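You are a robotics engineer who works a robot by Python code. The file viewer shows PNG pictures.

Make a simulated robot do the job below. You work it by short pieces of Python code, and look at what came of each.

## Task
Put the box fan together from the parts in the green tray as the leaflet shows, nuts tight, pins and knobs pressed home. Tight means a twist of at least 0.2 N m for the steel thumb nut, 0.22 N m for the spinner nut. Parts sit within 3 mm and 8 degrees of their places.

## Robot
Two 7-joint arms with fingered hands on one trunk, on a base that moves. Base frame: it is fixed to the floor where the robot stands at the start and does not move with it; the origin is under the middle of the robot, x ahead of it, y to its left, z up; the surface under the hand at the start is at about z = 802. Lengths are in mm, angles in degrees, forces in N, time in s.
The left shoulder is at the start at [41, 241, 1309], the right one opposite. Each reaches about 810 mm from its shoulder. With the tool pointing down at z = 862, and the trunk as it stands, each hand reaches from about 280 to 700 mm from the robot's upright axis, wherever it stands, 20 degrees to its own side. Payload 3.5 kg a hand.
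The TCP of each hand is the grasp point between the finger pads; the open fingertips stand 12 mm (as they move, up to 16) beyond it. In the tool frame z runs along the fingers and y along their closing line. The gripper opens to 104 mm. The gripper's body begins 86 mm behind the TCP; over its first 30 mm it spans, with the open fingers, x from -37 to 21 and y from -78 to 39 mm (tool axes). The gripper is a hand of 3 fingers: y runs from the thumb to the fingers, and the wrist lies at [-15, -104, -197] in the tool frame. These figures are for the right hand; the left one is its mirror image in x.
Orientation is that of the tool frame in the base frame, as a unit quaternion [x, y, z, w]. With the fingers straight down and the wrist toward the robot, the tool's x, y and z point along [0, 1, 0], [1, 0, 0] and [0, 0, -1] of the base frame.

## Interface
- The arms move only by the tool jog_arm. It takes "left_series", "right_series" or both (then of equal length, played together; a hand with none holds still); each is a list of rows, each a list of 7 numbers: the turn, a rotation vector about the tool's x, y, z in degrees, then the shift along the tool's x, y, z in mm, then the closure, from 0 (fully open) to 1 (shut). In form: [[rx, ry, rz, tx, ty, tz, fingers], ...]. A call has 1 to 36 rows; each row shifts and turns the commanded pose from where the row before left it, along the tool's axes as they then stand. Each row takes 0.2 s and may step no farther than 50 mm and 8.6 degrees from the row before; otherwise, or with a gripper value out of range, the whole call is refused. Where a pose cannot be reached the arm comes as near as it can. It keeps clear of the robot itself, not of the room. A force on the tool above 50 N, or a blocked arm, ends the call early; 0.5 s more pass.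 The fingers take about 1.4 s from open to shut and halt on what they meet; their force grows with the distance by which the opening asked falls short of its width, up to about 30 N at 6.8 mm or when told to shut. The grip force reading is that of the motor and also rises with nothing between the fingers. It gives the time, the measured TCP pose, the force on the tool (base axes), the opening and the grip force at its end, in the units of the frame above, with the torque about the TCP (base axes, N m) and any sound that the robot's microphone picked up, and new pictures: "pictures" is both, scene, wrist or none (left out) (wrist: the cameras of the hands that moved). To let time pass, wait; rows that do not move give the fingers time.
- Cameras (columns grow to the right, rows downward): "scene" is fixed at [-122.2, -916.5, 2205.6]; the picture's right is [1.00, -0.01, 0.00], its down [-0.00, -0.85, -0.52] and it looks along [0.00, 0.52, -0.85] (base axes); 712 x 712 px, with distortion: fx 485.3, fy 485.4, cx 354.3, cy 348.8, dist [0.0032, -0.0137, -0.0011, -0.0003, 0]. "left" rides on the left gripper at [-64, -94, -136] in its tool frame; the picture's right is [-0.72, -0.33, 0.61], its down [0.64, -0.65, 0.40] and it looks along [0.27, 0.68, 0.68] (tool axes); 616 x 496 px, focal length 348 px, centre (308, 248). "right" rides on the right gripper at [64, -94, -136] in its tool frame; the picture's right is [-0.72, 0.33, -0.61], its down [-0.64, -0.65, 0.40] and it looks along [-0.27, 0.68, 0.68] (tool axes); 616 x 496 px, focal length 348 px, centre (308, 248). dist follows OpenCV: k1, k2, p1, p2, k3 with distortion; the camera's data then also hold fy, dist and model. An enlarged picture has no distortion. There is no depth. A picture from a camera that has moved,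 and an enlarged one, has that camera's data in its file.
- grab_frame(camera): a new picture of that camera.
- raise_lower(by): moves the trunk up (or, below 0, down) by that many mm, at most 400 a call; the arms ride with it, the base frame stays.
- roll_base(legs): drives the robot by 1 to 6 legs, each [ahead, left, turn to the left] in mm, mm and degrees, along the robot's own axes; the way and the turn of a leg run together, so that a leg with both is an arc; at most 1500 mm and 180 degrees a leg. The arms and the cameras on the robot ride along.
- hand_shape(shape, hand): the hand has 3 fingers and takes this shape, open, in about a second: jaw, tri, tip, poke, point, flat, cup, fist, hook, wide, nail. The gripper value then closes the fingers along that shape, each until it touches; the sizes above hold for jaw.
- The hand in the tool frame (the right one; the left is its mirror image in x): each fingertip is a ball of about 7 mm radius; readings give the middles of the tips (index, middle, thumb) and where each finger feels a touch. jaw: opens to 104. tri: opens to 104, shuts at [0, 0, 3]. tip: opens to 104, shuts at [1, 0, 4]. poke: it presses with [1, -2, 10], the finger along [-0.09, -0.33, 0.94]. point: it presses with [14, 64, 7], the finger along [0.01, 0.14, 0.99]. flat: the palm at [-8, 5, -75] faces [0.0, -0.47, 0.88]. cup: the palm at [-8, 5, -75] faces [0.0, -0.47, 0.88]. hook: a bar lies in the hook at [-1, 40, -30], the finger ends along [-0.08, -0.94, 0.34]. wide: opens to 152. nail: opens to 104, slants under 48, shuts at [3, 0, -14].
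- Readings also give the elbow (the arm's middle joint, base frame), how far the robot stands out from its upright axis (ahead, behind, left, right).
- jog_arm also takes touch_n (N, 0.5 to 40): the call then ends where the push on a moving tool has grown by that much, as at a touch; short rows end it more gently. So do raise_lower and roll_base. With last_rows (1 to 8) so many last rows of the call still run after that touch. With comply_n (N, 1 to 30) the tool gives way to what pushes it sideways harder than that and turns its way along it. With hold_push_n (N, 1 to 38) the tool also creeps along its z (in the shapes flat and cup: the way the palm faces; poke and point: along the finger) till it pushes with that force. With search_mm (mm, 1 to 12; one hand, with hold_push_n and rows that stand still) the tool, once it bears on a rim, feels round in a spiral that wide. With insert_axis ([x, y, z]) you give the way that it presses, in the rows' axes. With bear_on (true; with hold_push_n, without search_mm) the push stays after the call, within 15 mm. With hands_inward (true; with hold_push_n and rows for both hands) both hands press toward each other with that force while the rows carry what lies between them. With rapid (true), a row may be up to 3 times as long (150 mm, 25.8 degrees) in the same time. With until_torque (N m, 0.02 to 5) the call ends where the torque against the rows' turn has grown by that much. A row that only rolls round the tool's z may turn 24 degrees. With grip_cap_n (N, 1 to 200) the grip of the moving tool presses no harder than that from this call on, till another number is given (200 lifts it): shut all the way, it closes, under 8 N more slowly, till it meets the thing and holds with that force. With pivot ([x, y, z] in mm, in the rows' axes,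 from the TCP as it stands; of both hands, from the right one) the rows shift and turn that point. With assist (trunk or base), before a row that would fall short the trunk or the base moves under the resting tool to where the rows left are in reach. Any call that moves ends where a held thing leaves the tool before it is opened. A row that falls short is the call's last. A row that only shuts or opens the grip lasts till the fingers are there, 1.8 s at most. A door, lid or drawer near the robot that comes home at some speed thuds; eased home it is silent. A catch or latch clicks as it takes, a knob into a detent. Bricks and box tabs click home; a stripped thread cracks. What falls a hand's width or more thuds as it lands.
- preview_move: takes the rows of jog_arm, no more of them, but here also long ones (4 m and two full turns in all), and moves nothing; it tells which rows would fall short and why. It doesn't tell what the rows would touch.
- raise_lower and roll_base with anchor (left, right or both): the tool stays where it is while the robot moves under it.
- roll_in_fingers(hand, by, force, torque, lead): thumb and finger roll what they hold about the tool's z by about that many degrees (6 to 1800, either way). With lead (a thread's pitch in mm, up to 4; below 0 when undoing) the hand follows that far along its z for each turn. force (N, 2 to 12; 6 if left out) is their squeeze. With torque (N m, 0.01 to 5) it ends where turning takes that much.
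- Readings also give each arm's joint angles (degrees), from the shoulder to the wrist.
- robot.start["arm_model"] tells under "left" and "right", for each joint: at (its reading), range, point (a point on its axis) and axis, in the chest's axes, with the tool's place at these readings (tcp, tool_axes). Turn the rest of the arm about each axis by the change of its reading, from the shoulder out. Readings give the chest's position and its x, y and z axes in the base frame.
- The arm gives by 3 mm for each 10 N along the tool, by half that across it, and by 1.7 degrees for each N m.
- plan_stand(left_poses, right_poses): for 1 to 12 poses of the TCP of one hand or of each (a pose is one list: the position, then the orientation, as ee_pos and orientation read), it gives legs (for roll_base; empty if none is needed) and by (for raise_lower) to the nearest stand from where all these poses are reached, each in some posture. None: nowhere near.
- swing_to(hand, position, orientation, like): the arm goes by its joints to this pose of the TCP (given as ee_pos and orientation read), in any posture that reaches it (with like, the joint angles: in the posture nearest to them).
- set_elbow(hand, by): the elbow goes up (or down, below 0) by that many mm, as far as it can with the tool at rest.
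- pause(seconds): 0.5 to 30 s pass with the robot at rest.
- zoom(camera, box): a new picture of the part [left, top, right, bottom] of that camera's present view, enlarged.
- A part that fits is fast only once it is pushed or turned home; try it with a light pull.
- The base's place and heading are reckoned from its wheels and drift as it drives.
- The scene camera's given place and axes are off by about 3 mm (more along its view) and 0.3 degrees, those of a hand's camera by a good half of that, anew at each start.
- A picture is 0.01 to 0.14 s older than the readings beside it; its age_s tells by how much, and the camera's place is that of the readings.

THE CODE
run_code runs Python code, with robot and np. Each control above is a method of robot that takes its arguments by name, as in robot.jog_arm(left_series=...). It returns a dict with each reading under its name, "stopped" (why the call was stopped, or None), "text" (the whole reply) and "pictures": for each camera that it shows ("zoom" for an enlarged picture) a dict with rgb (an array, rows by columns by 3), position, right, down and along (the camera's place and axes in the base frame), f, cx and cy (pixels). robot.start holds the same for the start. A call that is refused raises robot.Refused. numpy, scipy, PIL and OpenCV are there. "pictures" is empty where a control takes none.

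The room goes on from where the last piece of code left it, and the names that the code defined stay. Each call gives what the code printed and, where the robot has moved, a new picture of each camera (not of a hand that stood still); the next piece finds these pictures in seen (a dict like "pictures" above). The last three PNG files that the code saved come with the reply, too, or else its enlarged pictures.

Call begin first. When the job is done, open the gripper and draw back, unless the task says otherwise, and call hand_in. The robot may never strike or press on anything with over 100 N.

Request:
begin()

```text
The code runs in /workdir/runs/start0.
time_s: 0.0
left_ee_pos: [391.1, 401.8, 1154.2]
left_orientation: [0.707, 0.707, 0.0, 0.0]
left_contact_force: [0.3, 0.4, 0.0]
left_wrist_torque: [0.03, 0.02, 0.01]
left_grip_width: 103.6
left_grip_force: 0.0
left_shape: jaw
left_fingertips: [[-6.3, 57.5, 3.0], [10.8, 59.4, 3.6], [0.3, -58.5, 2.4]]
left_joint angles: [7.1, 66.5, 20.8, 128.4, 65.7, -91.0, 27.2]
left_elbow: [76.5, 520.4, 1200.3]
right_ee_pos: [470.8, 44.5, 1051.6]
right_orientation: [0.707, 0.708, 0.0, 0.0]
right_contact_force: [0.4, 0.3, -0.7]
right_wrist_torque: [-0.01, 0.0, -0.01]
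right_grip_width: 103.6
right_grip_force: 0.1
right_shape: jaw
right_fingertips: [[6.2, 57.8, 2.9], [-11.2, 58.9, 3.5], [0.1, -59.0, 1.9]]
right_joint angles: [67.3, 4.7, -73.3, 97.2, -152.6, 99.9, -103.7]
right_elbow: [315.8, -234.0, 1182.2]
trunk travel left (down, up): [-404.0, 350.0]
robot x, y, heading: [-2.2, -1.0, -0.1]
stands out: [547.0, 240.0, 595.0, 304.0]
chest position: [20.8, -0.4, 1311.1]
chest axes: [[0.9982, 0.0, -0.0592], [0.0, 1.0, 0.0], [0.0592, 0.0, 0.9982]]
at 0 s; pictures: scene, right, left
```

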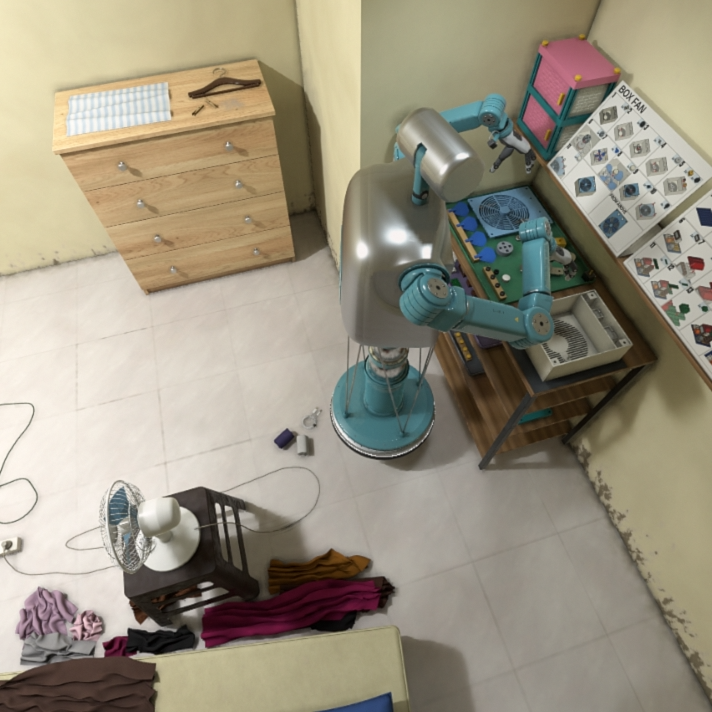

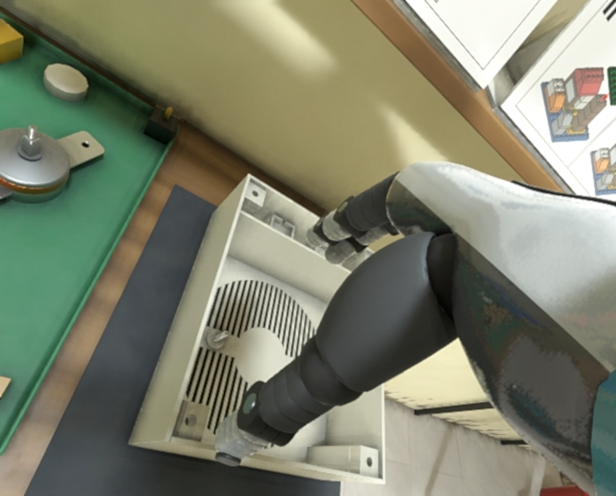

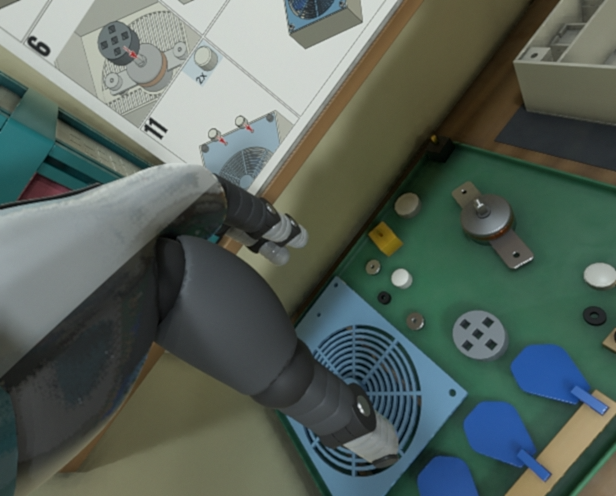

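```python
import numpy as np
from PIL import Image
print(robot.start.keys())
print(robot.start['arm_model'])
for k,v in robot.start['pictures'].items():
    print(k,{a:b for a,b in v.items() if a!='rgb'})
r=robot.zoom(camera='scene',box=[540,70,712,270])
r=robot.zoom(camera='scene',box=[430,170,660,400])
print(r['text'])
```

```text
dict_keys(['stopped', 'text', 'time_s', 'left_ee_pos', 'left_orientation', 'left_contact_force', 'left_wrist_torque', 'left_grip_width', 'left_grip_force', 'left_shape', 'left_fingertips', 'left_joint angles', 'left_elbow', 'right_ee_pos', 'right_orientation', 'right_contact_force', 'right_wrist_torque', 'right_grip_width', 'right_grip_force', 'right_shape', 'right_fingertips', 'right_joint angles', 'right_elbow', 'trunk travel left (down, up)', 'robot x, y, heading', 'stands out', 'chest position', 'chest axes', 'pictures', 'arm_model'])
{'left': {'at': [7.08, 66.46, 20.79, 128.35, 65.7, -91.01, 27.24], 'range': [[-66.0, 170.0], [-23.0, 147.0], [-147.0, 147.0], [2.0, 144.0], [-164.0, 164.0], [-115.0, 115.0], [-172.0, 172.0]], 'point': [[20.0, 173.5, 0.0], [20.0, 240.5, 0.0], [24.5, 323.5, -35.9], [60.4, 521.1, -107.0], [136.6, 503.5, -55.6], [262.6, 416.9, 56.1], [298.2, 416.9, 14.2]], 'axis': [[0.0, -1.0, 0.0], [0.9924, 0.0, 0.1233], [-0.0492, -0.9168, 0.3964], [0.4579, -0.3734, -0.8068], [-0.6656, 0.4577, -0.5896], [-0.3487, -0.8891, -0.2966], [-0.648, 0.0001, 0.7616]], 'slides': [False, False, False, False, False, False, False], 'tcp': [378.5, 401.7, -134.7], 'tool_axes': [[0.0001, 1.0, -0.0001], [0.9982, 0.0, 0.0592], [0.0592, -0.0001, -0.9982]]}, 'right': {'at': [67.28, 4.67, -73.26, 97.19, -152.56, 99.9, -103.7], 'range': [[-66.0, 170.0], [-23.0, 147.0], [-147.0, 147.0], [2.0, 144.0], [-164.0, 164.0], [-115.0, 115.0], [-172.0, 172.0]],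 'point': [[20.0, -173.5, 0.0], [20.0, -240.5, 0.0], [103.2, -247.9, -34.8], [302.5, -237.7, -109.3], [335.4, -151.3, -94.3], [348.0, 29.9, -41.0], [383.6, 29.9, -82.8]], 'axis': [[0.0, -1.0, 0.0], [-0.3862, 0.0, -0.9224], [0.9194, -0.0814, -0.3849], [0.3482, -0.2871, 0.8924], [0.0667, 0.9571, 0.2819], [-0.7399, 0.237, -0.6295], [0.6479, -0.0004, -0.7617]], 'slides': [False, False, False, False, False, False, False], 'tcp': [463.9, 44.9, -231.7], 'tool_axes': [[0.0005, 1.0, -0.0001], [0.9983, -0.0005, 0.059], [0.059, -0.0001, -0.9983]]}}
scene {'position': array([-122.2, -916.5, 2205.6]), 'right': array([ 1.    , -0.0051,  0.    ]), 'down': array([-0.0044, -0.8547, -0.5191]), 'along': array([ 0.0027,  0.5191, -0.8547]), 'f': 485.3, 'cx': 354.3, 'cy': 348.8, 'fy': 485.4, 'dist': array([ 0.0032, -0.0137, -0.0011, -0.0003,  0.    ]), 'model': 'radial', 'age_s': 0.12}
right {'position': array([ 376.1,  108. , 1186.7]), 'right': array([ 0.3253, -0.7196,  0.6136]), 'down': array([-0.6539, -0.6398, -0.4038]), 'along': array([ 0.6831, -0.2699, -0.6786]), 'f': 347.9, 'cx': 308.0, 'cy': 248.0, 'age_s': 0.131}
left {'position': array([ 297.7,  338.4, 1288.1]), 'right': array([-0.3274, -0.7189, -0.6131]), 'down': array([-0.6527,  0.6413, -0.4034]), 'along': array([ 0.6833,  0.2681, -0.6792]), 'f': 347.9, 'cx': 308.0, 'cy': 248.0, 'age_s': 0.119}
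3.09 times; it has an f, cx and cy of its own
at 0 s; pictures: 002_zoom.png, 003_zoom.png
```

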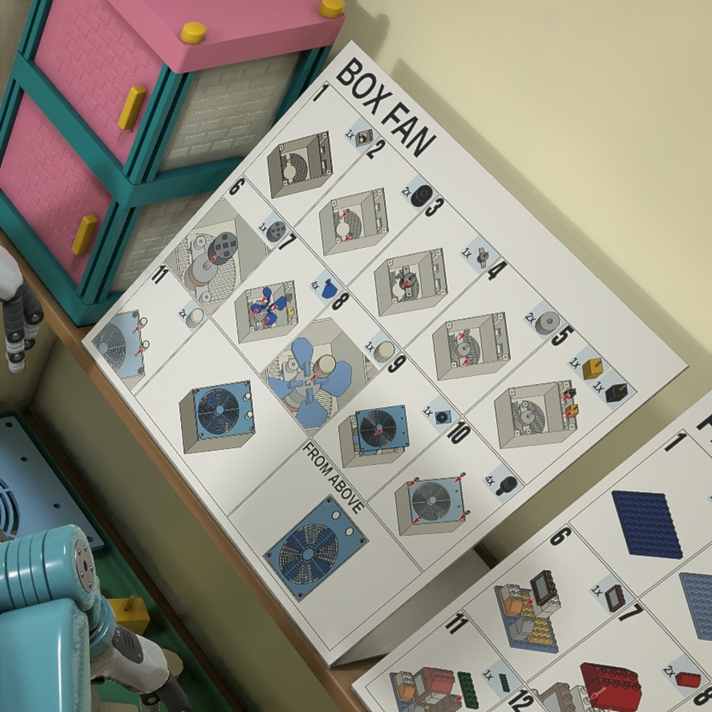

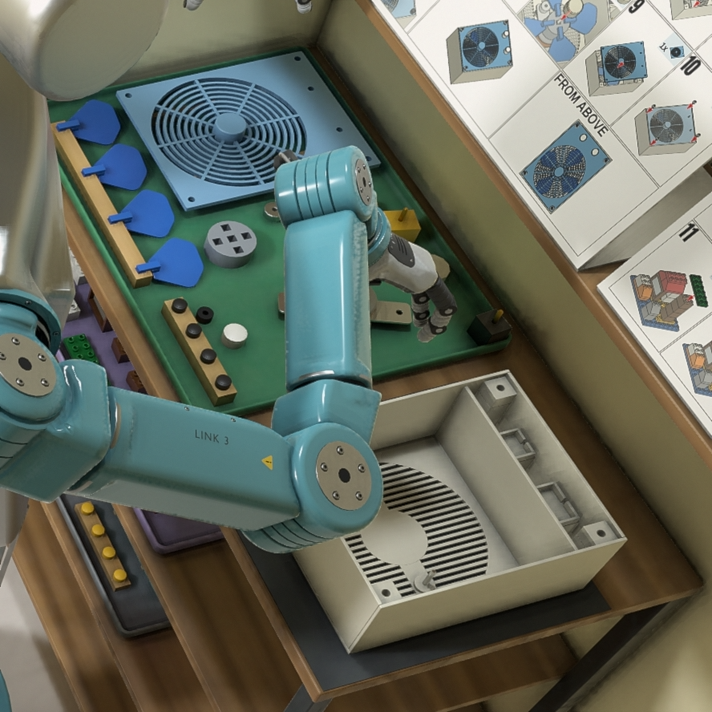

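```python
import cv2, os
from scipy.spatial.transform import Rotation as Rot
def ray(pic,u,v):
    x=(u-pic['cx'])/pic['f']; y=(v-pic['cy'])/pic.get('fy',pic['f'])
    if 'dist' in pic and pic['dist'] is not None and np.any(pic['dist']):
        K=np.array([[pic['f'],0,pic['cx']],[0,pic.get('fy',pic['f']),pic['cy']],[0,0,1]])
        p=cv2.undistortPoints(np.array([[[u,v]]],float),K,np.array(pic['dist'],float))[0,0]; x,y=p
    d=np.array(pic['along'])+x*np.array(pic['right'])+y*np.array(pic['down'])
    return np.array(pic['position'],float), d/np.linalg.norm(d)
def onz(pic,u,v,z):
    o,d=ray(pic,u,v); t=(z-o[2])/d[2]; return o+t*d
def proj(pic,P):
    P=np.atleast_2d(np.array(P,float))-np.array(pic['position'])
    z=P@np.array(pic['along']); x=P@np.array(pic['right'])/z; y=P@np.array(pic['down'])/z
    if 'dist' in pic and pic['dist'] is not None and np.any(pic['dist']):
        k1,k2,p1,p2,k3=pic['dist']; r2=x*x+y*y; f=1+k1*r2+k2*r2*r2+k3*r2**3
        x,y=x*f+2*p1*x*y+p2*(r2+2*x*x), y*f+p1*(r2+2*y*y)+2*p2*x*y
    return np.stack([pic['f']*x+pic['cx'],pic.get('fy',pic['f'])*y+pic['cy']],-1)
def tri(obs):
    A=np.zeros((3,3));b=np.zeros(3);rs=[]
    for pic,u,v in obs:
        o,d=ray(pic,u,v); M=np.eye(3)-np.outer(d,d); A+=M;b+=M@o; rs.append((o,M))
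    P=np.linalg.solve(A,b)
    return P,[round(float(np.linalg.norm(M@(P-o))),2) for o,M in rs]
def save(img,name): Image.fromarray(np.ascontiguousarray(img).astype(np.uint8)).save(name)
Z=[]
for box in ([545,75,663,193],[600,100,712,212],[570,150,688,268]):
    Z.append(robot.zoom(camera='scene',box=box)['pictures']['zoom'])
print({a:b for a,b in Z[0].items() if a!='rgb'}, Z[0]['rgb'].shape)
```

```text
{'position': array([-122.2, -916.5, 2205.6]), 'right': array([ 1.    , -0.0051,  0.    ]), 'down': array([-0.0044, -0.8547, -0.5191]), 'along': array([ 0.0027,  0.5191, -0.8547]), 'f': 2893.5, 'cx': -1136.6, 'cy': 1637.9, 'age_s': 0.12} (712, 712, 3)
at 0 s; pictures: 004_zoom.png, 005_zoom.png, 006_zoom.png
```

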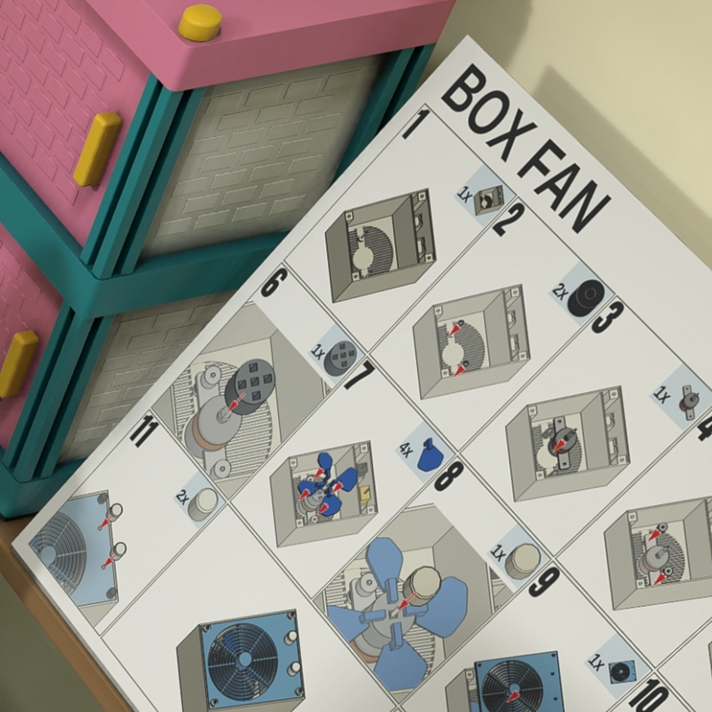

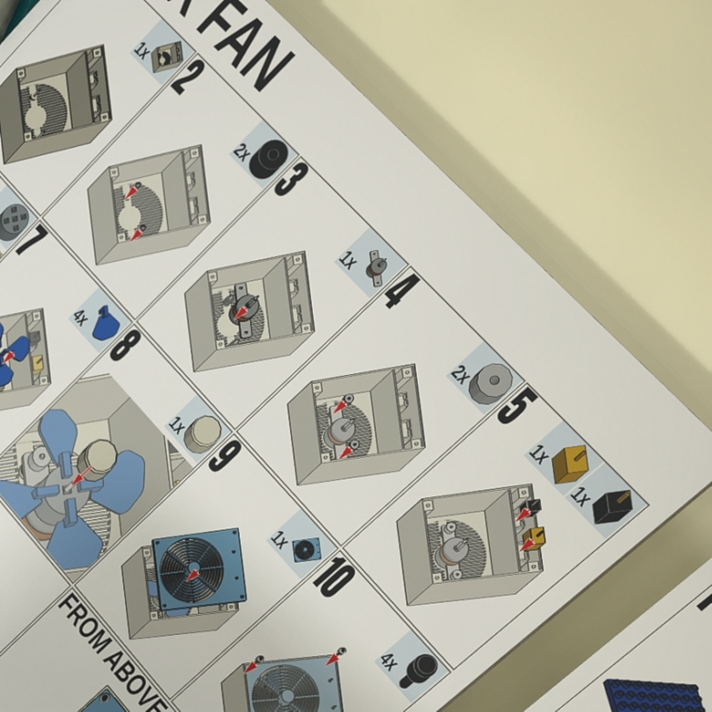

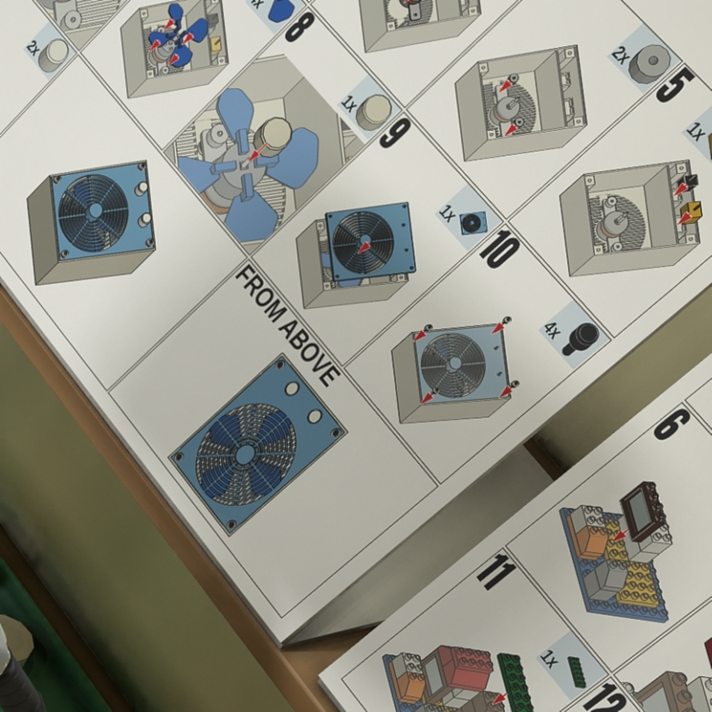

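```python
r=robot.zoom(camera='left',box=[340,120,616,342])
r=robot.zoom(camera='left',box=[340,274,616,496])
r=robot.zoom(camera='right',box=[100,160,400,496])
```

```text
at 0 s; pictures: 007_zoom.png, 008_zoom.png, 009_zoom.png
```

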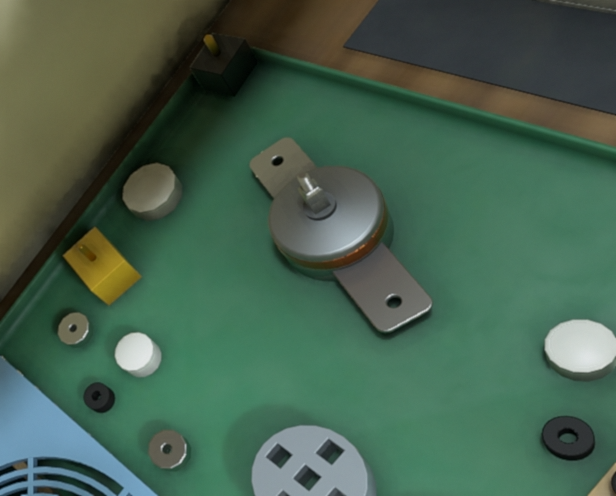

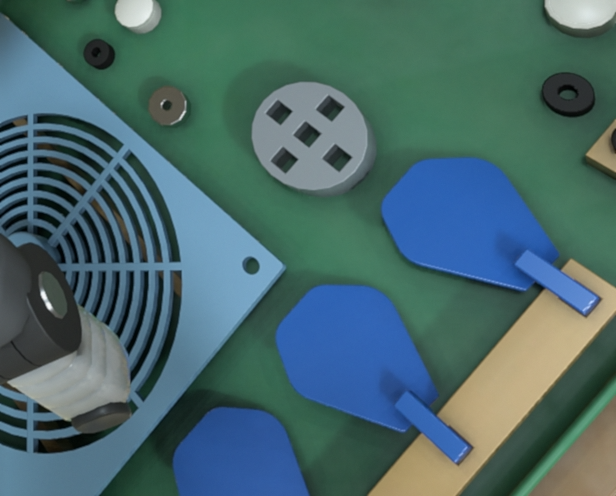

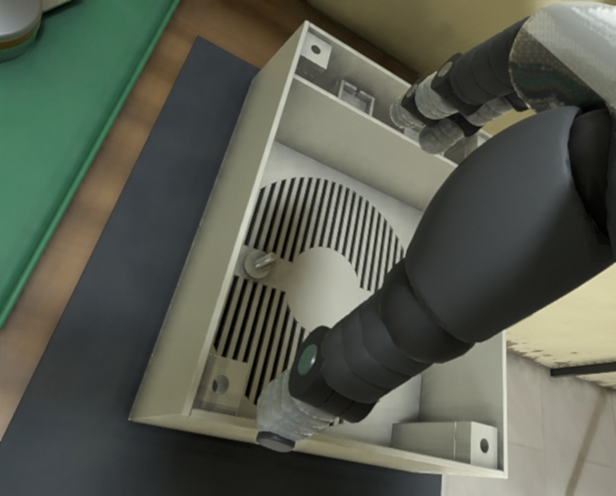

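```python
def ortho(pic,x0,x1,y0,y1,z,s=1.0,grid=0):
    # image up = +x, left = +y ; s px per mm
    H=int((x1-x0)*s);W=int((y1-y0)*s)
    xs=x1-(np.arange(H)+.5)/s; ys=y1-(np.arange(W)+.5)/s
    X,Y=np.meshgrid(xs,ys,indexing='ij')
    uv=proj(pic,np.stack([X.ravel(),Y.ravel(),np.full(X.size,z)],1)).reshape(H,W,2).astype(np.float32)
    im=cv2.remap(np.ascontiguousarray(pic['rgb']),uv[...,0]-0.5*OFFS,uv[...,1]-0.5*OFFS,cv2.INTER_CUBIC)
    if grid:
        im=im.copy()
        for x in np.arange(np.ceil(x0/grid)*grid,x1,grid):
            r=int(round((x1-x)*s)); cv2.line(im,(0,r),(8,r),(255,255,0),1); cv2.putText(im,str(int(x)),(9,r+4),0,0.35,(255,255,0),1)
            for y in np.arange(np.ceil(y0/grid)*grid,y1,grid):
                c=int(round((y1-y)*s)); cv2.circle(im,(c,r),1,(255,0,0),-1)
        for y in np.arange(np.ceil(y0/grid)*grid,y1,grid):
            c=int(round((y1-y)*s)); cv2.line(im,(c,0),(c,8),(255,255,0),1); cv2.putText(im,str(int(y)),(c-10,20),0,0.35,(255,255,0),1)
    return im
OFFS=0
S0=robot.start['pictures']
zs=robot.zoom(camera='scene',box=[430,170,660,400])['pictures']['zoom']
save(ortho(zs,250,800,-450,600,805,1.0,50),'a.png')
save(ortho(S0['left'],250,800,-450,600,805,1.0,50),'b.png')
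save(ortho(S0['right'],250,800,-450,600,805,1.0,50),'c.png')
```

```text
at 0 s; pictures: a.png, b.png, c.png
```

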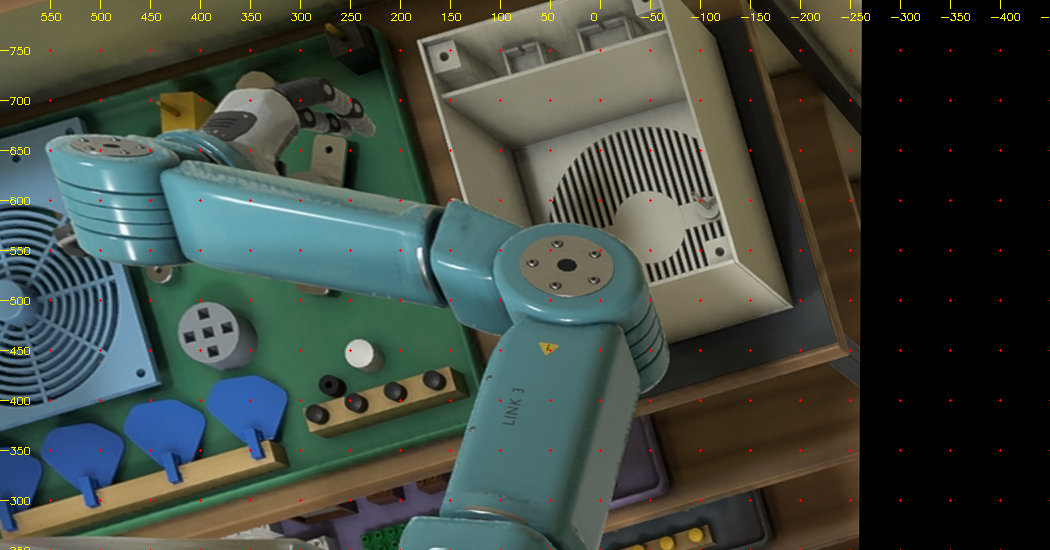

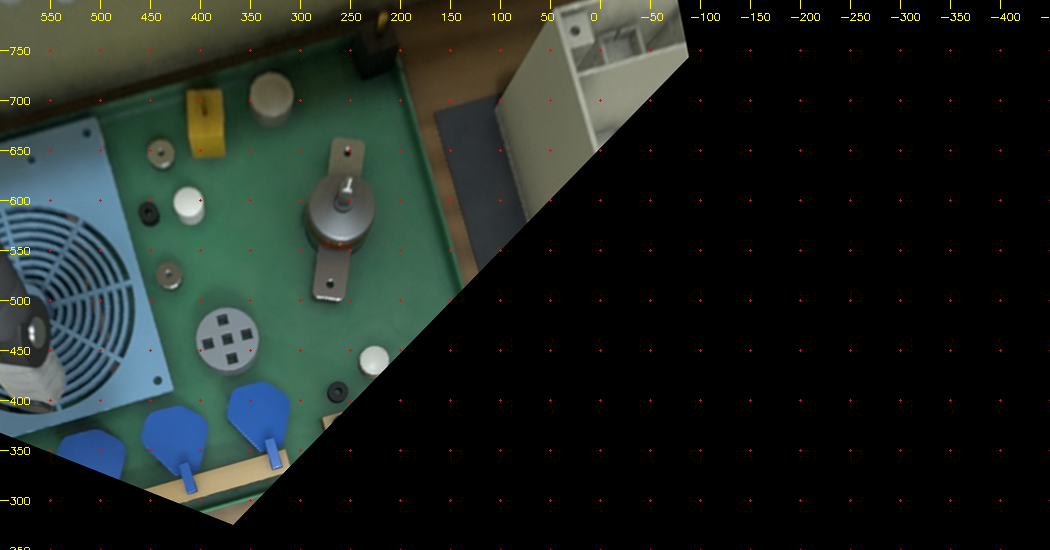

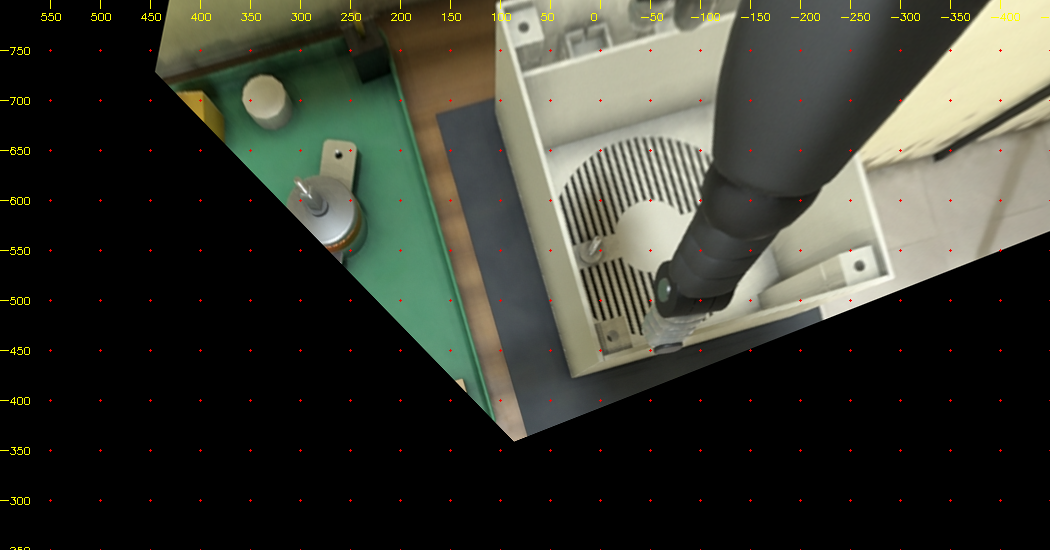

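```python
L0=S0['left'];R0=S0['right']
print(tri([(L0,39,47),(Z[0],272,280)]))
print(tri([(L0,156,127),(Z[0],143,430)]))
print(tri([(R0,485,88),(Z[2],283,641)]))
print(tri([(R0,499,107),(Z[2],318,679)]))
# housing corners
print(tri([(R0,249,174),(zs,509,371)]), tri([(R0,130,444),(L0,514,62)]), tri([(R0,249,174),(L0,514,62)]))
print(tri([(R0,384,484),(zs,357,612)]))
ST=dict(robot.start)
def upd(r):
    global ST
    for k,v in r.items():
        if k!='pictures': ST[k]=v
    return r
def pose(h):
    return np.array(ST[h+'_ee_pos'],float), Rot.from_quat(ST[h+'_orientation'])
r=robot.preview_move(left_series=[[0,0,90,100,0,0,0]])
print(r['text'])
import inspect
print([a for a in dir(robot) if not a.startswith('_')])
```

```text
(array([ 609.02047399,  446.96324371, 1295.89078549]), [1.56, 1.56])
(array([ 567.34720167,  431.1202998 , 1219.80618031]), [1.34, 1.34])
(array([ 639.97651498,   30.97484322, 1146.88312763]), [2.11, 2.11])
(array([ 652.03435038,    9.76973513, 1144.36743546]), [1.6, 1.6])
(array([698.12200695, 104.26369602, 898.16829776]), [3.18, 3.18]) (array([ 410.54882443,  177.97098187, 1156.95143272]), [81.43, 81.43]) (array([691.86012915, 103.16387488, 899.68576941]), [0.13, 0.13])
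(array([ 478.44864264, -193.33432515,  897.24655839]), [7.01, 7.01])
every row is in reach
left fingertips at the last pose, as now bent (base frame): [[385.0, 444.0, 1150.0], [402.0, 443.0, 1149.0], [391.0, 561.0, 1151.0]]
['Refused', 'start']
at 0 s; pictures: scene
```

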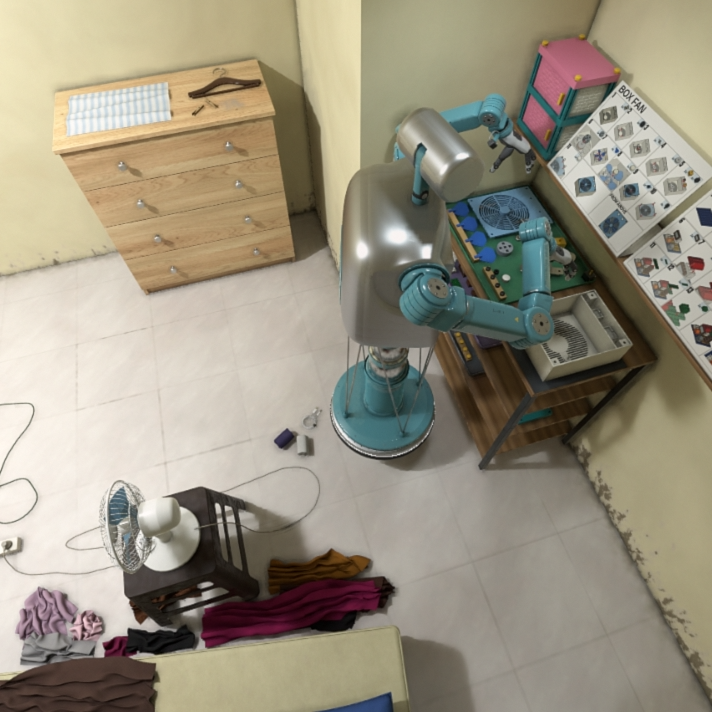

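```python
print(ST['left_orientation'],ST['left_ee_pos'])
np.set_printoptions(precision=2,suppress=True,linewidth=150)
GR={'left':0.0,'right':0.0}
R_DOWN=Rot.from_matrix(np.array([[0,1,0],[1,0,0],[0,0,-1]]).T)
def Rz(a): return Rot.from_euler('z',a,degrees=True)
def Rax(ax,a): 
    ax=np.array(ax,float); return Rot.from_rotvec(ax/np.linalg.norm(ax)*np.radians(a))
def down(yaw,pitch=0,roll=0):
    # yaw: heading of tool y; pitch>0: fingers point away from the wrist side (forward); roll about heading
    return Rz(yaw)*Rot.from_euler('y',-pitch,degrees=True)*Rot.from_euler('x',roll,degrees=True)*R_DOWN
def mkrows(p0,R0_,p1,R1,g,step=40,astep=8,n=None,g0=None):
    p0=np.array(p0,float);p1=np.array(p1,float)
    rv=(R0_.inv()*R1).as_rotvec()
    if n is None: n=max(1,int(np.ceil(np.linalg.norm(p1-p0)/step-1e-6)),int(np.ceil(np.degrees(np.linalg.norm(rv))/astep-1e-6)))
    rows=[];R=R0_
    for i in range(n):
        d=R.inv().apply((p1-p0)/n)
        gg=g if g0 is None else g0+(g-g0)*(i+1)/n
        rows.append([*map(float,np.degrees(rv)/n),*map(float,d),float(gg)])
        R=R*Rot.from_rotvec(rv/n)
    return rows
def brief(h,r=None):
    p,R=pose(h); M=R.as_matrix()
    s=f"{h} t={ST['time_s']} p={p} y={M[:,1].round(3).tolist()} z={M[:,2].round(3).tolist()} F={ST[h+'_contact_force']} T={ST[h+'_wrist_torque']} w={ST[h+'_grip_width']} gf={ST[h+'_grip_force']}"
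    if r is not None and r.get('stopped'): s+='\n  STOPPED: '+str(r['stopped'])
    if r is not None:
        for k in r:
            if k not in robot.start: s+=f'\n  {k}: {r[k]}'
    print(s)
def jog(h,rows,quiet=False,**kw):
    r=None
    for i in range(0,len(rows),36):
        r=upd(robot.jog_arm(**{h+'_series':rows[i:i+36]},**kw))
        if r['stopped']: break
    GR[h]=rows[-1][6]
    if not quiet or r['stopped']: brief(h,r)
    return r
def pathrows(h,wps,g=None,step=40,astep=8):
    p,R=pose(h); rows=[]
    if g is None: g=GR[h]
    for wp in wps:
        p1,R1=wp[0],wp[1]
        if R1 is None: R1=R
        if p1 is None: p1=p
        rows+=mkrows(p,R,p1,R1,g,step,astep); p=np.array(p1,float);R=R1
    return rows
def check(h,rows):
    ok=True
    if len(rows)<=36:
        t=robot.preview_move(**{h+'_series':rows})['text']
        ok=t.startswith('every row is in reach')
        if not ok: print('PREVIEW:',t)
    return ok
def go(h,p=None,R=None,g=None,step=40,astep=8,wps=None,force=False,quiet=False,**kw):
    rows=pathrows(h,wps if wps else [(p,R)],g,step,astep)
    if not force and not check(h,rows): raise RuntimeError('not in reach')
    return jog(h,rows,quiet=quiet,**kw)
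def rel(h,d,g=None,step=40,n=None,quiet=False,**kw):
    p,R=pose(h)
    return jog(h,mkrows(p,R,p+np.array(d,float),R,GR[h] if g is None else g,step,n=n),quiet=quiet,**kw)
def grab(c): return robot.grab_frame(camera=c)['pictures'][c]
def zoom(c,box): return robot.zoom(camera=c,box=[int(round(b)) for b in box])['pictures']['zoom']
r=go('left',[400,330,1330],down(0,25))
print(r['text'])
```

```text
[0.707, 0.707, 0.0, 0.0] [391.1, 401.8, 1154.2]
left t=1.4 p=[ 397.   351.8 1271.1] y=[0.958, 0.003, 0.286] z=[0.286, 0.012, -0.958] F=[-0.6, -0.8, -0.8] T=[0.01, -0.02, -0.02] w=103.6 gf=0.0
  STOPPED: stopped in row 5 (left hand): the arm was blocked; the commanded pose is now the measured one
  left joints allow a turn about the tool's z of: [210.0, -30.0]
  the left forearm leant on something, up to 25 N: 
  stops so far: 1
  stopped in row 5 (left hand): the arm was blocked; the commanded pose is now the measured one
time_s: 1.4
left_ee_pos: [397.0, 351.8, 1271.1]
left_orientation: [0.698, 0.701, 0.106, 0.098]
left_contact_force: [-0.6, -0.8, -0.8]
left_wrist_torque: [0.01, -0.02, -0.02]
left_grip_width: 103.6
left_grip_force: 0.0
left_shape: jaw
left_fingertips: [[-6.3, 57.5, 3.0], [10.8, 59.4, 3.6], [0.3, -58.5, 2.4]]
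left_joint angles: [26.7, 78.9, 13.6, 137.5, 70.4, -86.2, 43.8]
left_elbow: [86.2, 539.0, 1268.6]
right_ee_pos: [470.8, 44.0, 1051.6]
right_orientation: [0.707, 0.708, 0.0, 0.0]
right_contact_force: [0.1, -1.1, 0.3]
right_wrist_torque: [0.0, 0.01, 0.0]
right_grip_width: 103.6
right_grip_force: 0.1
right_shape: jaw
right_fingertips: [[6.2, 57.8, 2.9], [-11.2, 58.9, 3.5], [0.1, -59.0, 1.9]]
right_joint angles: [67.3, 4.7, -73.3, 97.2, -152.6, 99.9, -103.7]
right_elbow: [315.8, -234.0, 1182.2]
left joints allow a turn about the tool's z of: [210.0, -30.0]
the left forearm leant on something, up to 25 N
trunk travel left (down, up): [-404.0, 350.0]
robot x, y, heading: [-2.2, -1.0, -0.1]
stands out: [547.0, 240.0, 609.0, 304.0]
chest position: [21.6, -0.6, 1309.9]
chest axes: [[0.9982, 0.0, -0.0593], [0.0001, 1.0, 0.0005], [0.0593, -0.0005, 0.9982]]
stops so far: 1
stopped in row 5 (left hand): the arm was blocked; the commanded pose is now the measured one
at 1 s; pictures: scene, left
```

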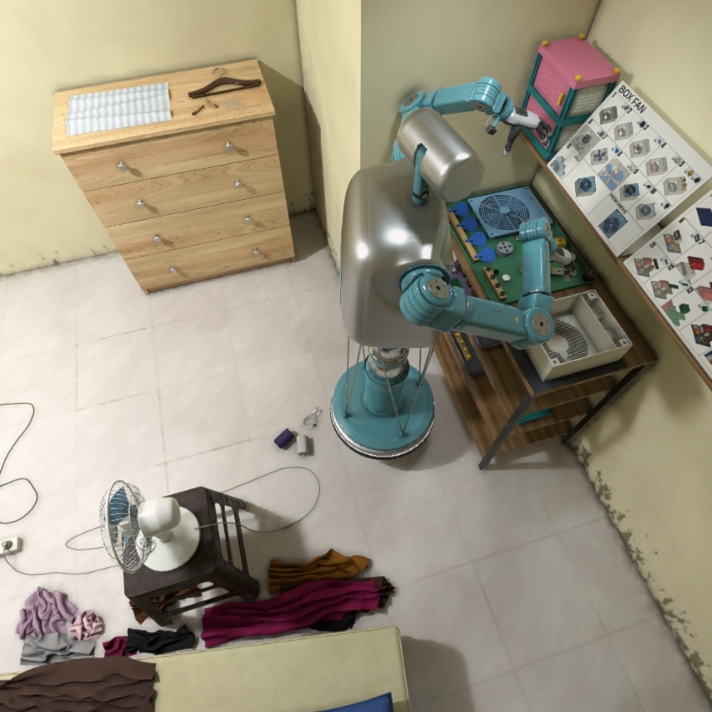

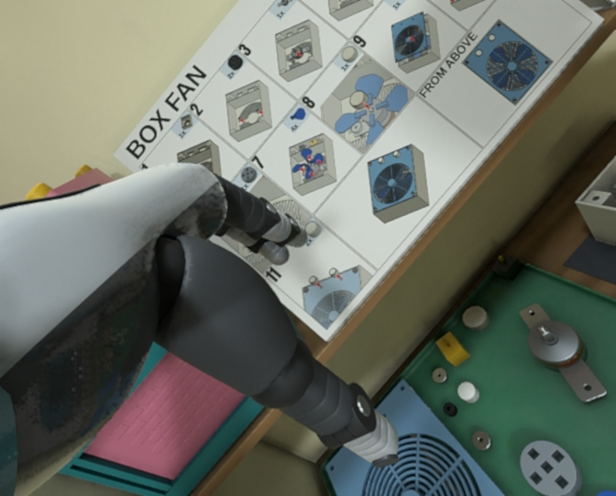

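```python
sc=seen['scene']
c15,s15=np.cos(np.radians(15)),np.sin(np.radians(15))
def uv(P): P=np.array(P,float); return np.array([P[0]*c15+P[1]*s15,-P[0]*s15+P[1]*c15,*P[2:]])
for px in [(316,210),(334,290),(296,215),(0,279),(575,447),(700,690)]:
    P=onz(sc,*px,0); print(px,P,uv(P))
for px in [(531,186),(447,203)]:
    P=onz(sc,*px,810); print(px,P,uv(P))
z1=zoom('scene',[330,20,560,250])
z2=zoom('left',[280,0,600,258])
z3=zoom('left',[130,0,400,218])
```

```text
(316, 210) [-355.95 1467.6     0.  ] [  36.02 1509.72    0.  ]
(334, 290) [-229.65  818.23    0.  ] [-10.05 849.79   0.  ]
(296, 215) [-481.93 1423.08    0.  ] [ -97.19 1499.33    0.  ]
(0, 279) [-2179.56   907.97     0.  ] [-1870.29  1441.15     0.  ]
(575, 447) [ 927.83 -127.26    0.  ] [ 863.28 -363.06    0.  ]
(700, 690) [ 1177.28 -1086.51     0.  ] [  855.96 -1354.19     0.  ]
(531, 186) [632.52 730.65 810.  ] [800.07 542.05 810.  ]
(447, 203) [267.02 630.02 810.  ] [420.98 539.44 810.  ]
at 1 s; pictures: 016_zoom.png, 017_zoom.png, 018_zoom.png
```

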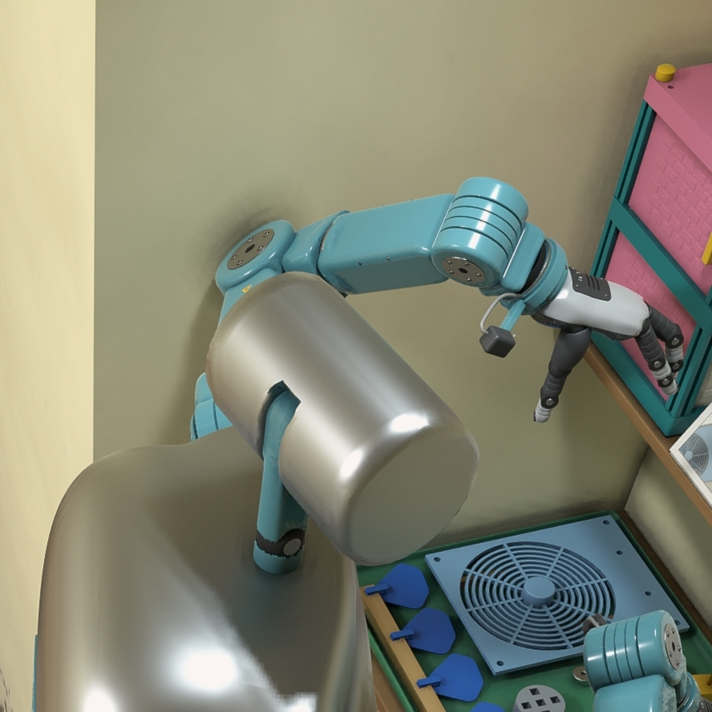

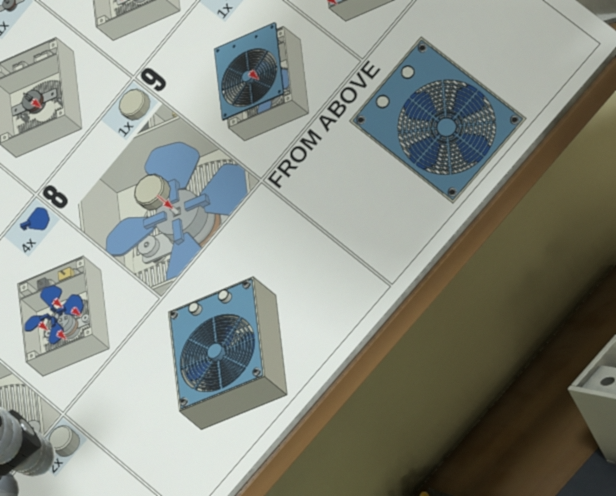

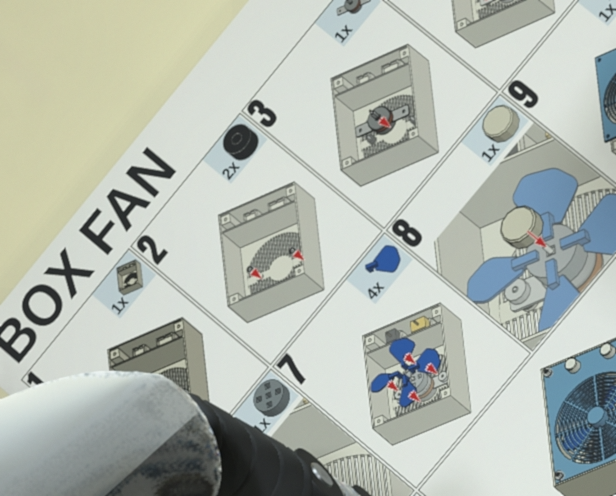

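```python
zz=[zoom('left',b) for b in ([315,55,418,138],[265,120,368,203],[245,10,348,93],[200,65,303,148],[455,15,558,98],[280,255,383,338])]
def rot_up(im,a=-50):
    return np.array(Image.fromarray(im).rotate(a,resample=Image.BICUBIC,expand=False))
save(np.hstack([rot_up(zz[0]['rgb']),rot_up(zz[1]['rgb'])]),'a.png')
save(np.hstack([rot_up(zz[2]['rgb']),rot_up(zz[3]['rgb'])]),'b.png')
save(np.hstack([rot_up(zz[4]['rgb']),rot_up(zz[5]['rgb'])]),'c.png')
r=upd(robot.set_elbow(hand='left',by=-120)); print(r['text'])
```

```text
time_s: 2.6
left_ee_pos: [397.7, 352.4, 1271.7]
left_orientation: [0.698, 0.701, 0.105, 0.101]
left_contact_force: [-0.5, 0.1, 0.4]
left_wrist_torque: [-0.01, 0.05, 0.01]
left_grip_width: 103.6
left_grip_force: 0.1
left_shape: jaw
left_fingertips: [[-6.3, 57.5, 3.0], [10.8, 59.4, 3.6], [0.3, -58.5, 2.4]]
left_joint angles: [41.7, 50.8, 13.8, 137.5, 58.8, -113.4, 30.5]
left_elbow: [179.5, 479.9, 1182.1]
left hand out of reach, approached as far as the arm can: row 1
right_ee_pos: [471.2, 44.2, 1051.3]
right_orientation: [0.707, 0.708, 0.0, 0.0]
right_contact_force: [0.2, 0.2, -0.4]
right_wrist_torque: [0.02, 0.04, 0.01]
right_grip_width: 103.6
right_grip_force: 0.1
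right_shape: jaw
right_fingertips: [[6.2, 57.8, 2.9], [-11.2, 58.9, 3.5], [0.1, -59.0, 1.9]]
right_joint angles: [67.3, 4.7, -73.3, 97.2, -152.6, 99.9, -103.7]
right_elbow: [315.8, -234.0, 1182.2]
the left forearm leant on something, up to 6 N
trunk travel left (down, up): [-404.0, 350.0]
robot x, y, heading: [-2.2, -1.0, -0.1]
stands out: [547.0, 240.0, 556.0, 304.0]
chest position: [22.0, -0.3, 1310.1]
chest axes: [[0.9982, 0.0, -0.0596], [0.0, 1.0, 0.0003], [0.0596, -0.0003, 0.9982]]
stops so far: 1
at 3 s; pictures: scene, a.png, b.png, c.png
```

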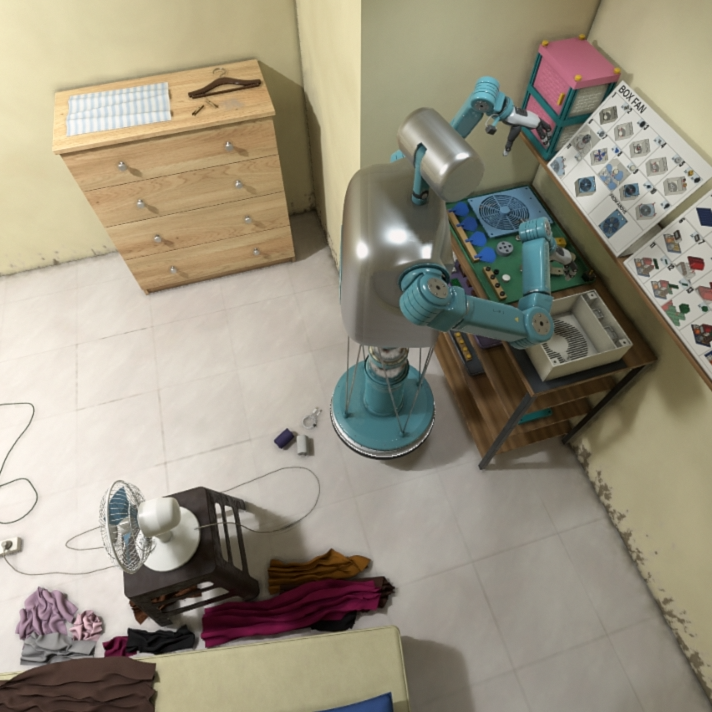

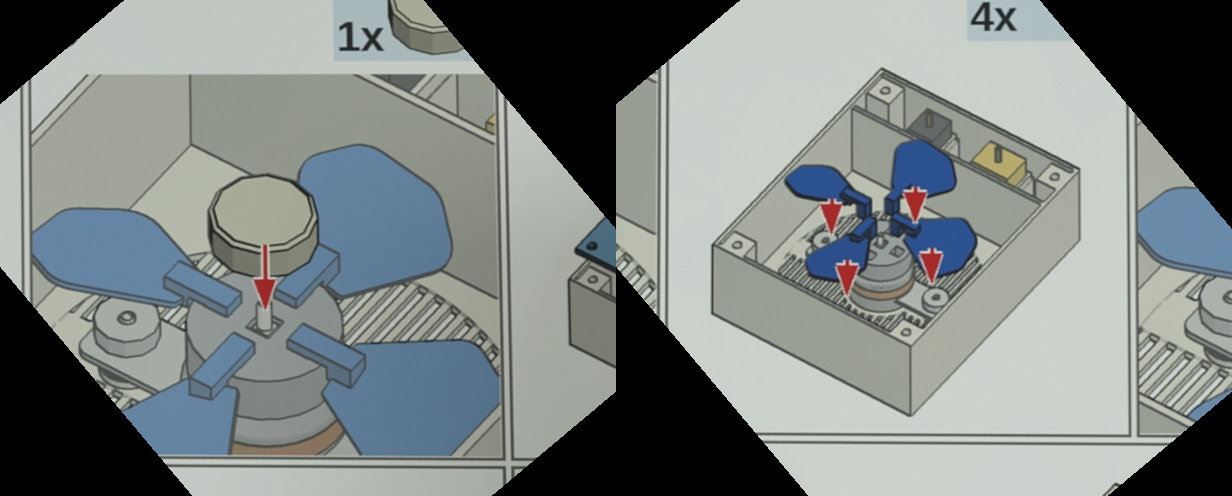

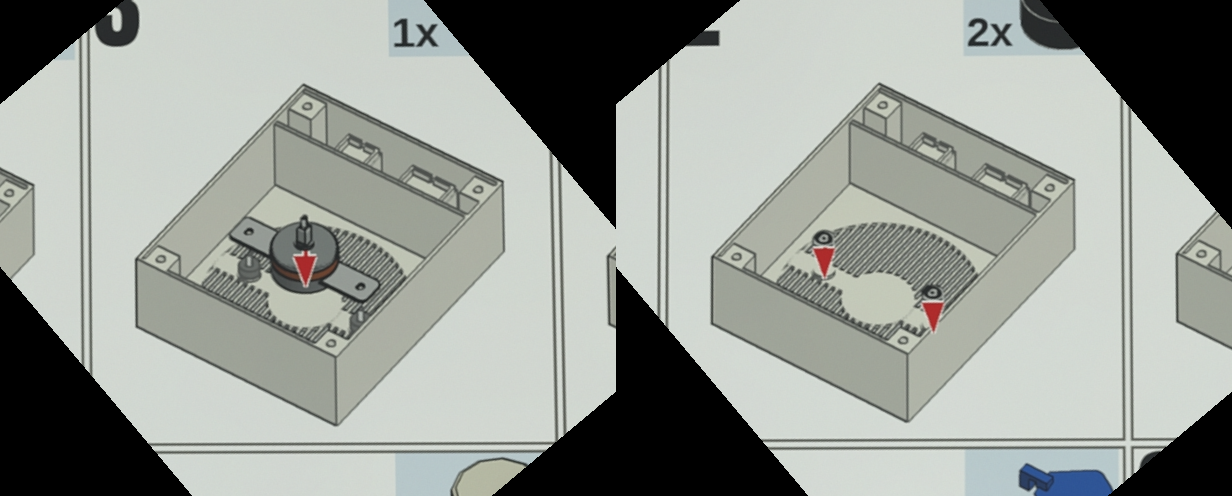

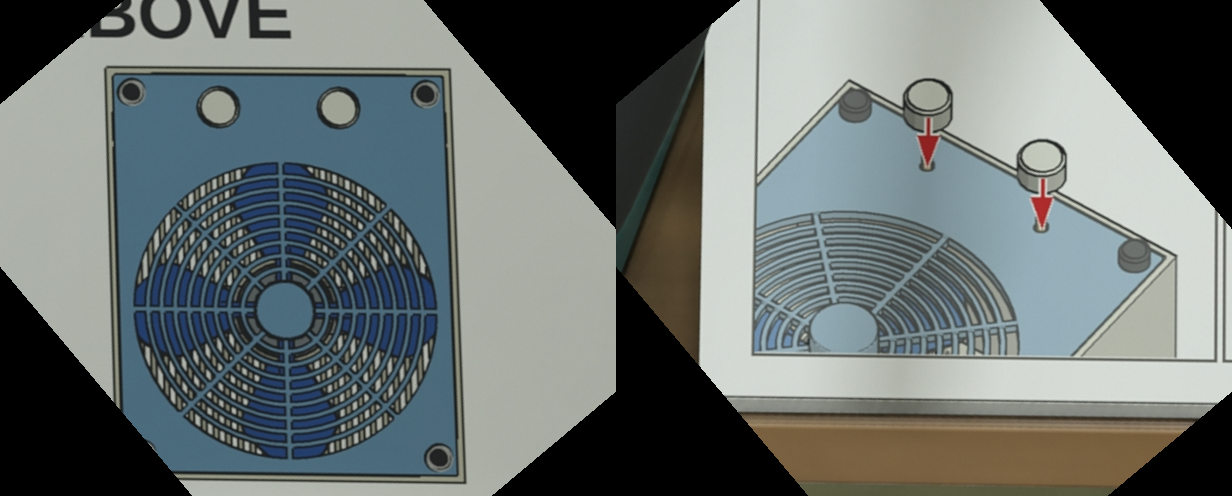

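```python
AM=robot.start['arm_model']
def chestT():
    return np.array(ST['chest position'],float), Rot.from_matrix(np.array(ST['chest axes'],float).T)
def fk(h,q,chest=None):
    m=AM[h]; R=np.eye(3); t=np.zeros(3); pts=[];axs=[]
    for i in range(7):
        a=np.array(m['axis'][i]);a=a/np.linalg.norm(a);p=np.array(m['point'][i])
        pts.append(R@p+t); axs.append(R@a)
        Ri=Rot.from_rotvec(a*np.radians(q[i]-m['at'][i])).as_matrix()
        t=R@(p-Ri@p)+t; R=R@Ri
    tcp=R@np.array(m['tcp'])+t; Rt=R@np.array(m['tool_axes']).T
    cp,cR=chest if chest else chestT(); C=cR.as_matrix()
    return C@tcp+cp, C@Rt, np.array(pts)@C.T+cp, np.array(axs)@C.T
for h in ('left','right'):
    p,R,pts,ax=fk(h,ST[h+'_joint angles']); print(p,ST[h+'_ee_pos'],ST[h+'_elbow']); print(pts); print('in tool',(pts-p)@R)
print(robot.preview_move(right_series=[[0,0,0,0,0,10,0]]).keys())
# shelf edge, room
LP=grab('left'); 
print(uv([639.98,30.97,1146.9]),uv([692,103,899.7]),uv([478,-193,897]))
z1=zoom('scene',[520,160,712,400])
```

```text
[ 398.44  352.14 1270.49] [397.7, 352.4, 1271.7] [179.5, 479.9, 1182.1]
[[  41.97  173.2  1308.96]
 [  41.97  240.2  1308.98]
 [  77.46  310.37 1264.09]
 [ 178.75  478.3  1180.86]
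 [ 213.31  454.68 1264.56]
 [ 241.46  365.8  1429.36]
 [ 285.79  366.17 1396.84]]
in tool [[-177.2  -330.66 -140.84]
 [-110.2  -330.48 -140.44]
 [ -40.43 -309.26  -86.78]
 [ 126.63 -235.86   23.2 ]
 [ 103.3  -178.68  -47.11]
 [  15.17 -104.4  -197.32]
 [  15.18  -71.34 -153.39]]
[ 471.49   44.38 1051.15] [471.2, 44.2, 1051.3] [315.8, -234.0, 1182.2]
[[  41.96 -173.8  1308.86]
 [  41.96 -240.8  1308.84]
 [ 122.95 -248.24 1269.17]
 [ 317.48 -238.12 1182.97]
 [ 351.22 -151.71 1195.95]
 [ 366.96   29.51 1248.33]
 [ 400.05   29.48 1204.51]]
in tool [[-218.66 -429.28 -257.75]
 [-285.66 -429.23 -257.68]
 [-293.01 -348.25 -217.97]
 [-282.7  -153.75 -131.7 ]
 [-196.28 -120.08 -144.73]
 [ -15.08 -104.44 -197.21]
 [ -15.06  -71.37 -153.38]]
dict_keys(['stopped', 'text', 'every row is in reach', 'right fingertips at the last pose, as now bent (base frame)', 'pictures'])
[ 626.19 -135.72 1146.9 ] [695.08 -79.61 899.7 ] [ 411.76 -310.14  897.  ]
at 3 s; pictures: scene, 029_zoom.png
```

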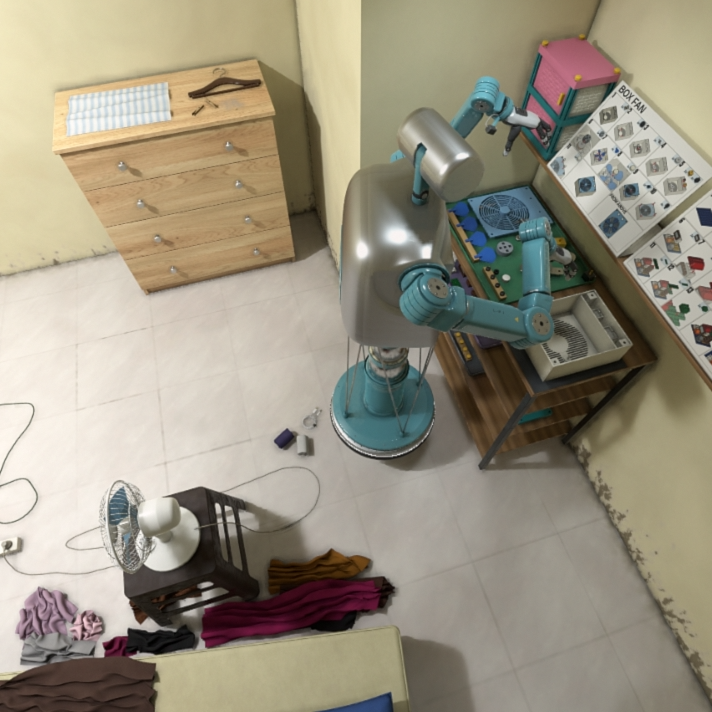

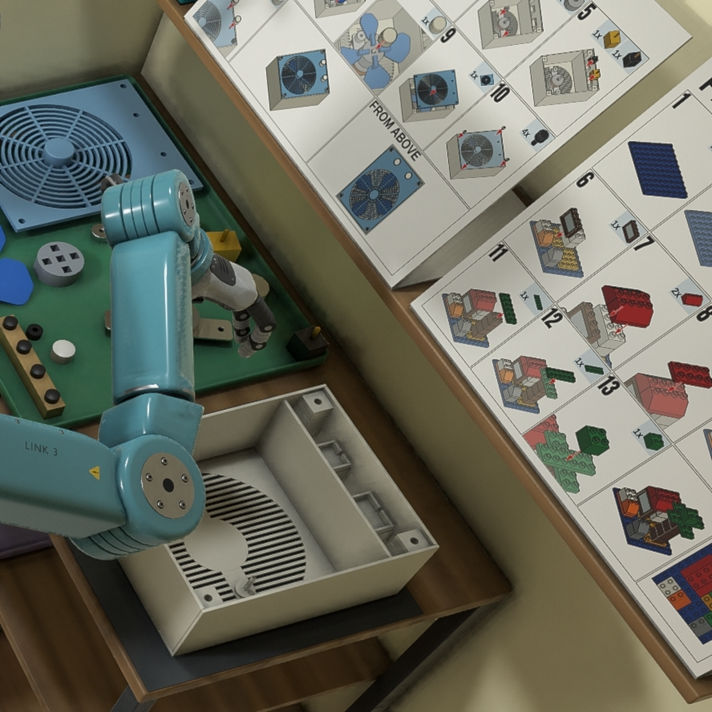

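```python
def plane(pic,a,b):
    o,d1=ray(pic,*a);_,d2=ray(pic,*b); n=np.cross(d1,d2); n/=np.linalg.norm(n); return n,n@o
z4=zoom('left',[300,60,616,315]); z5=zoom('right',[330,0,616,230])
save(z1['rgb'],'a.png');save(z4['rgb'],'b.png');save(z5['rgb'],'c.png')
```

```text
at 3 s; pictures: a.png, b.png, c.png
```

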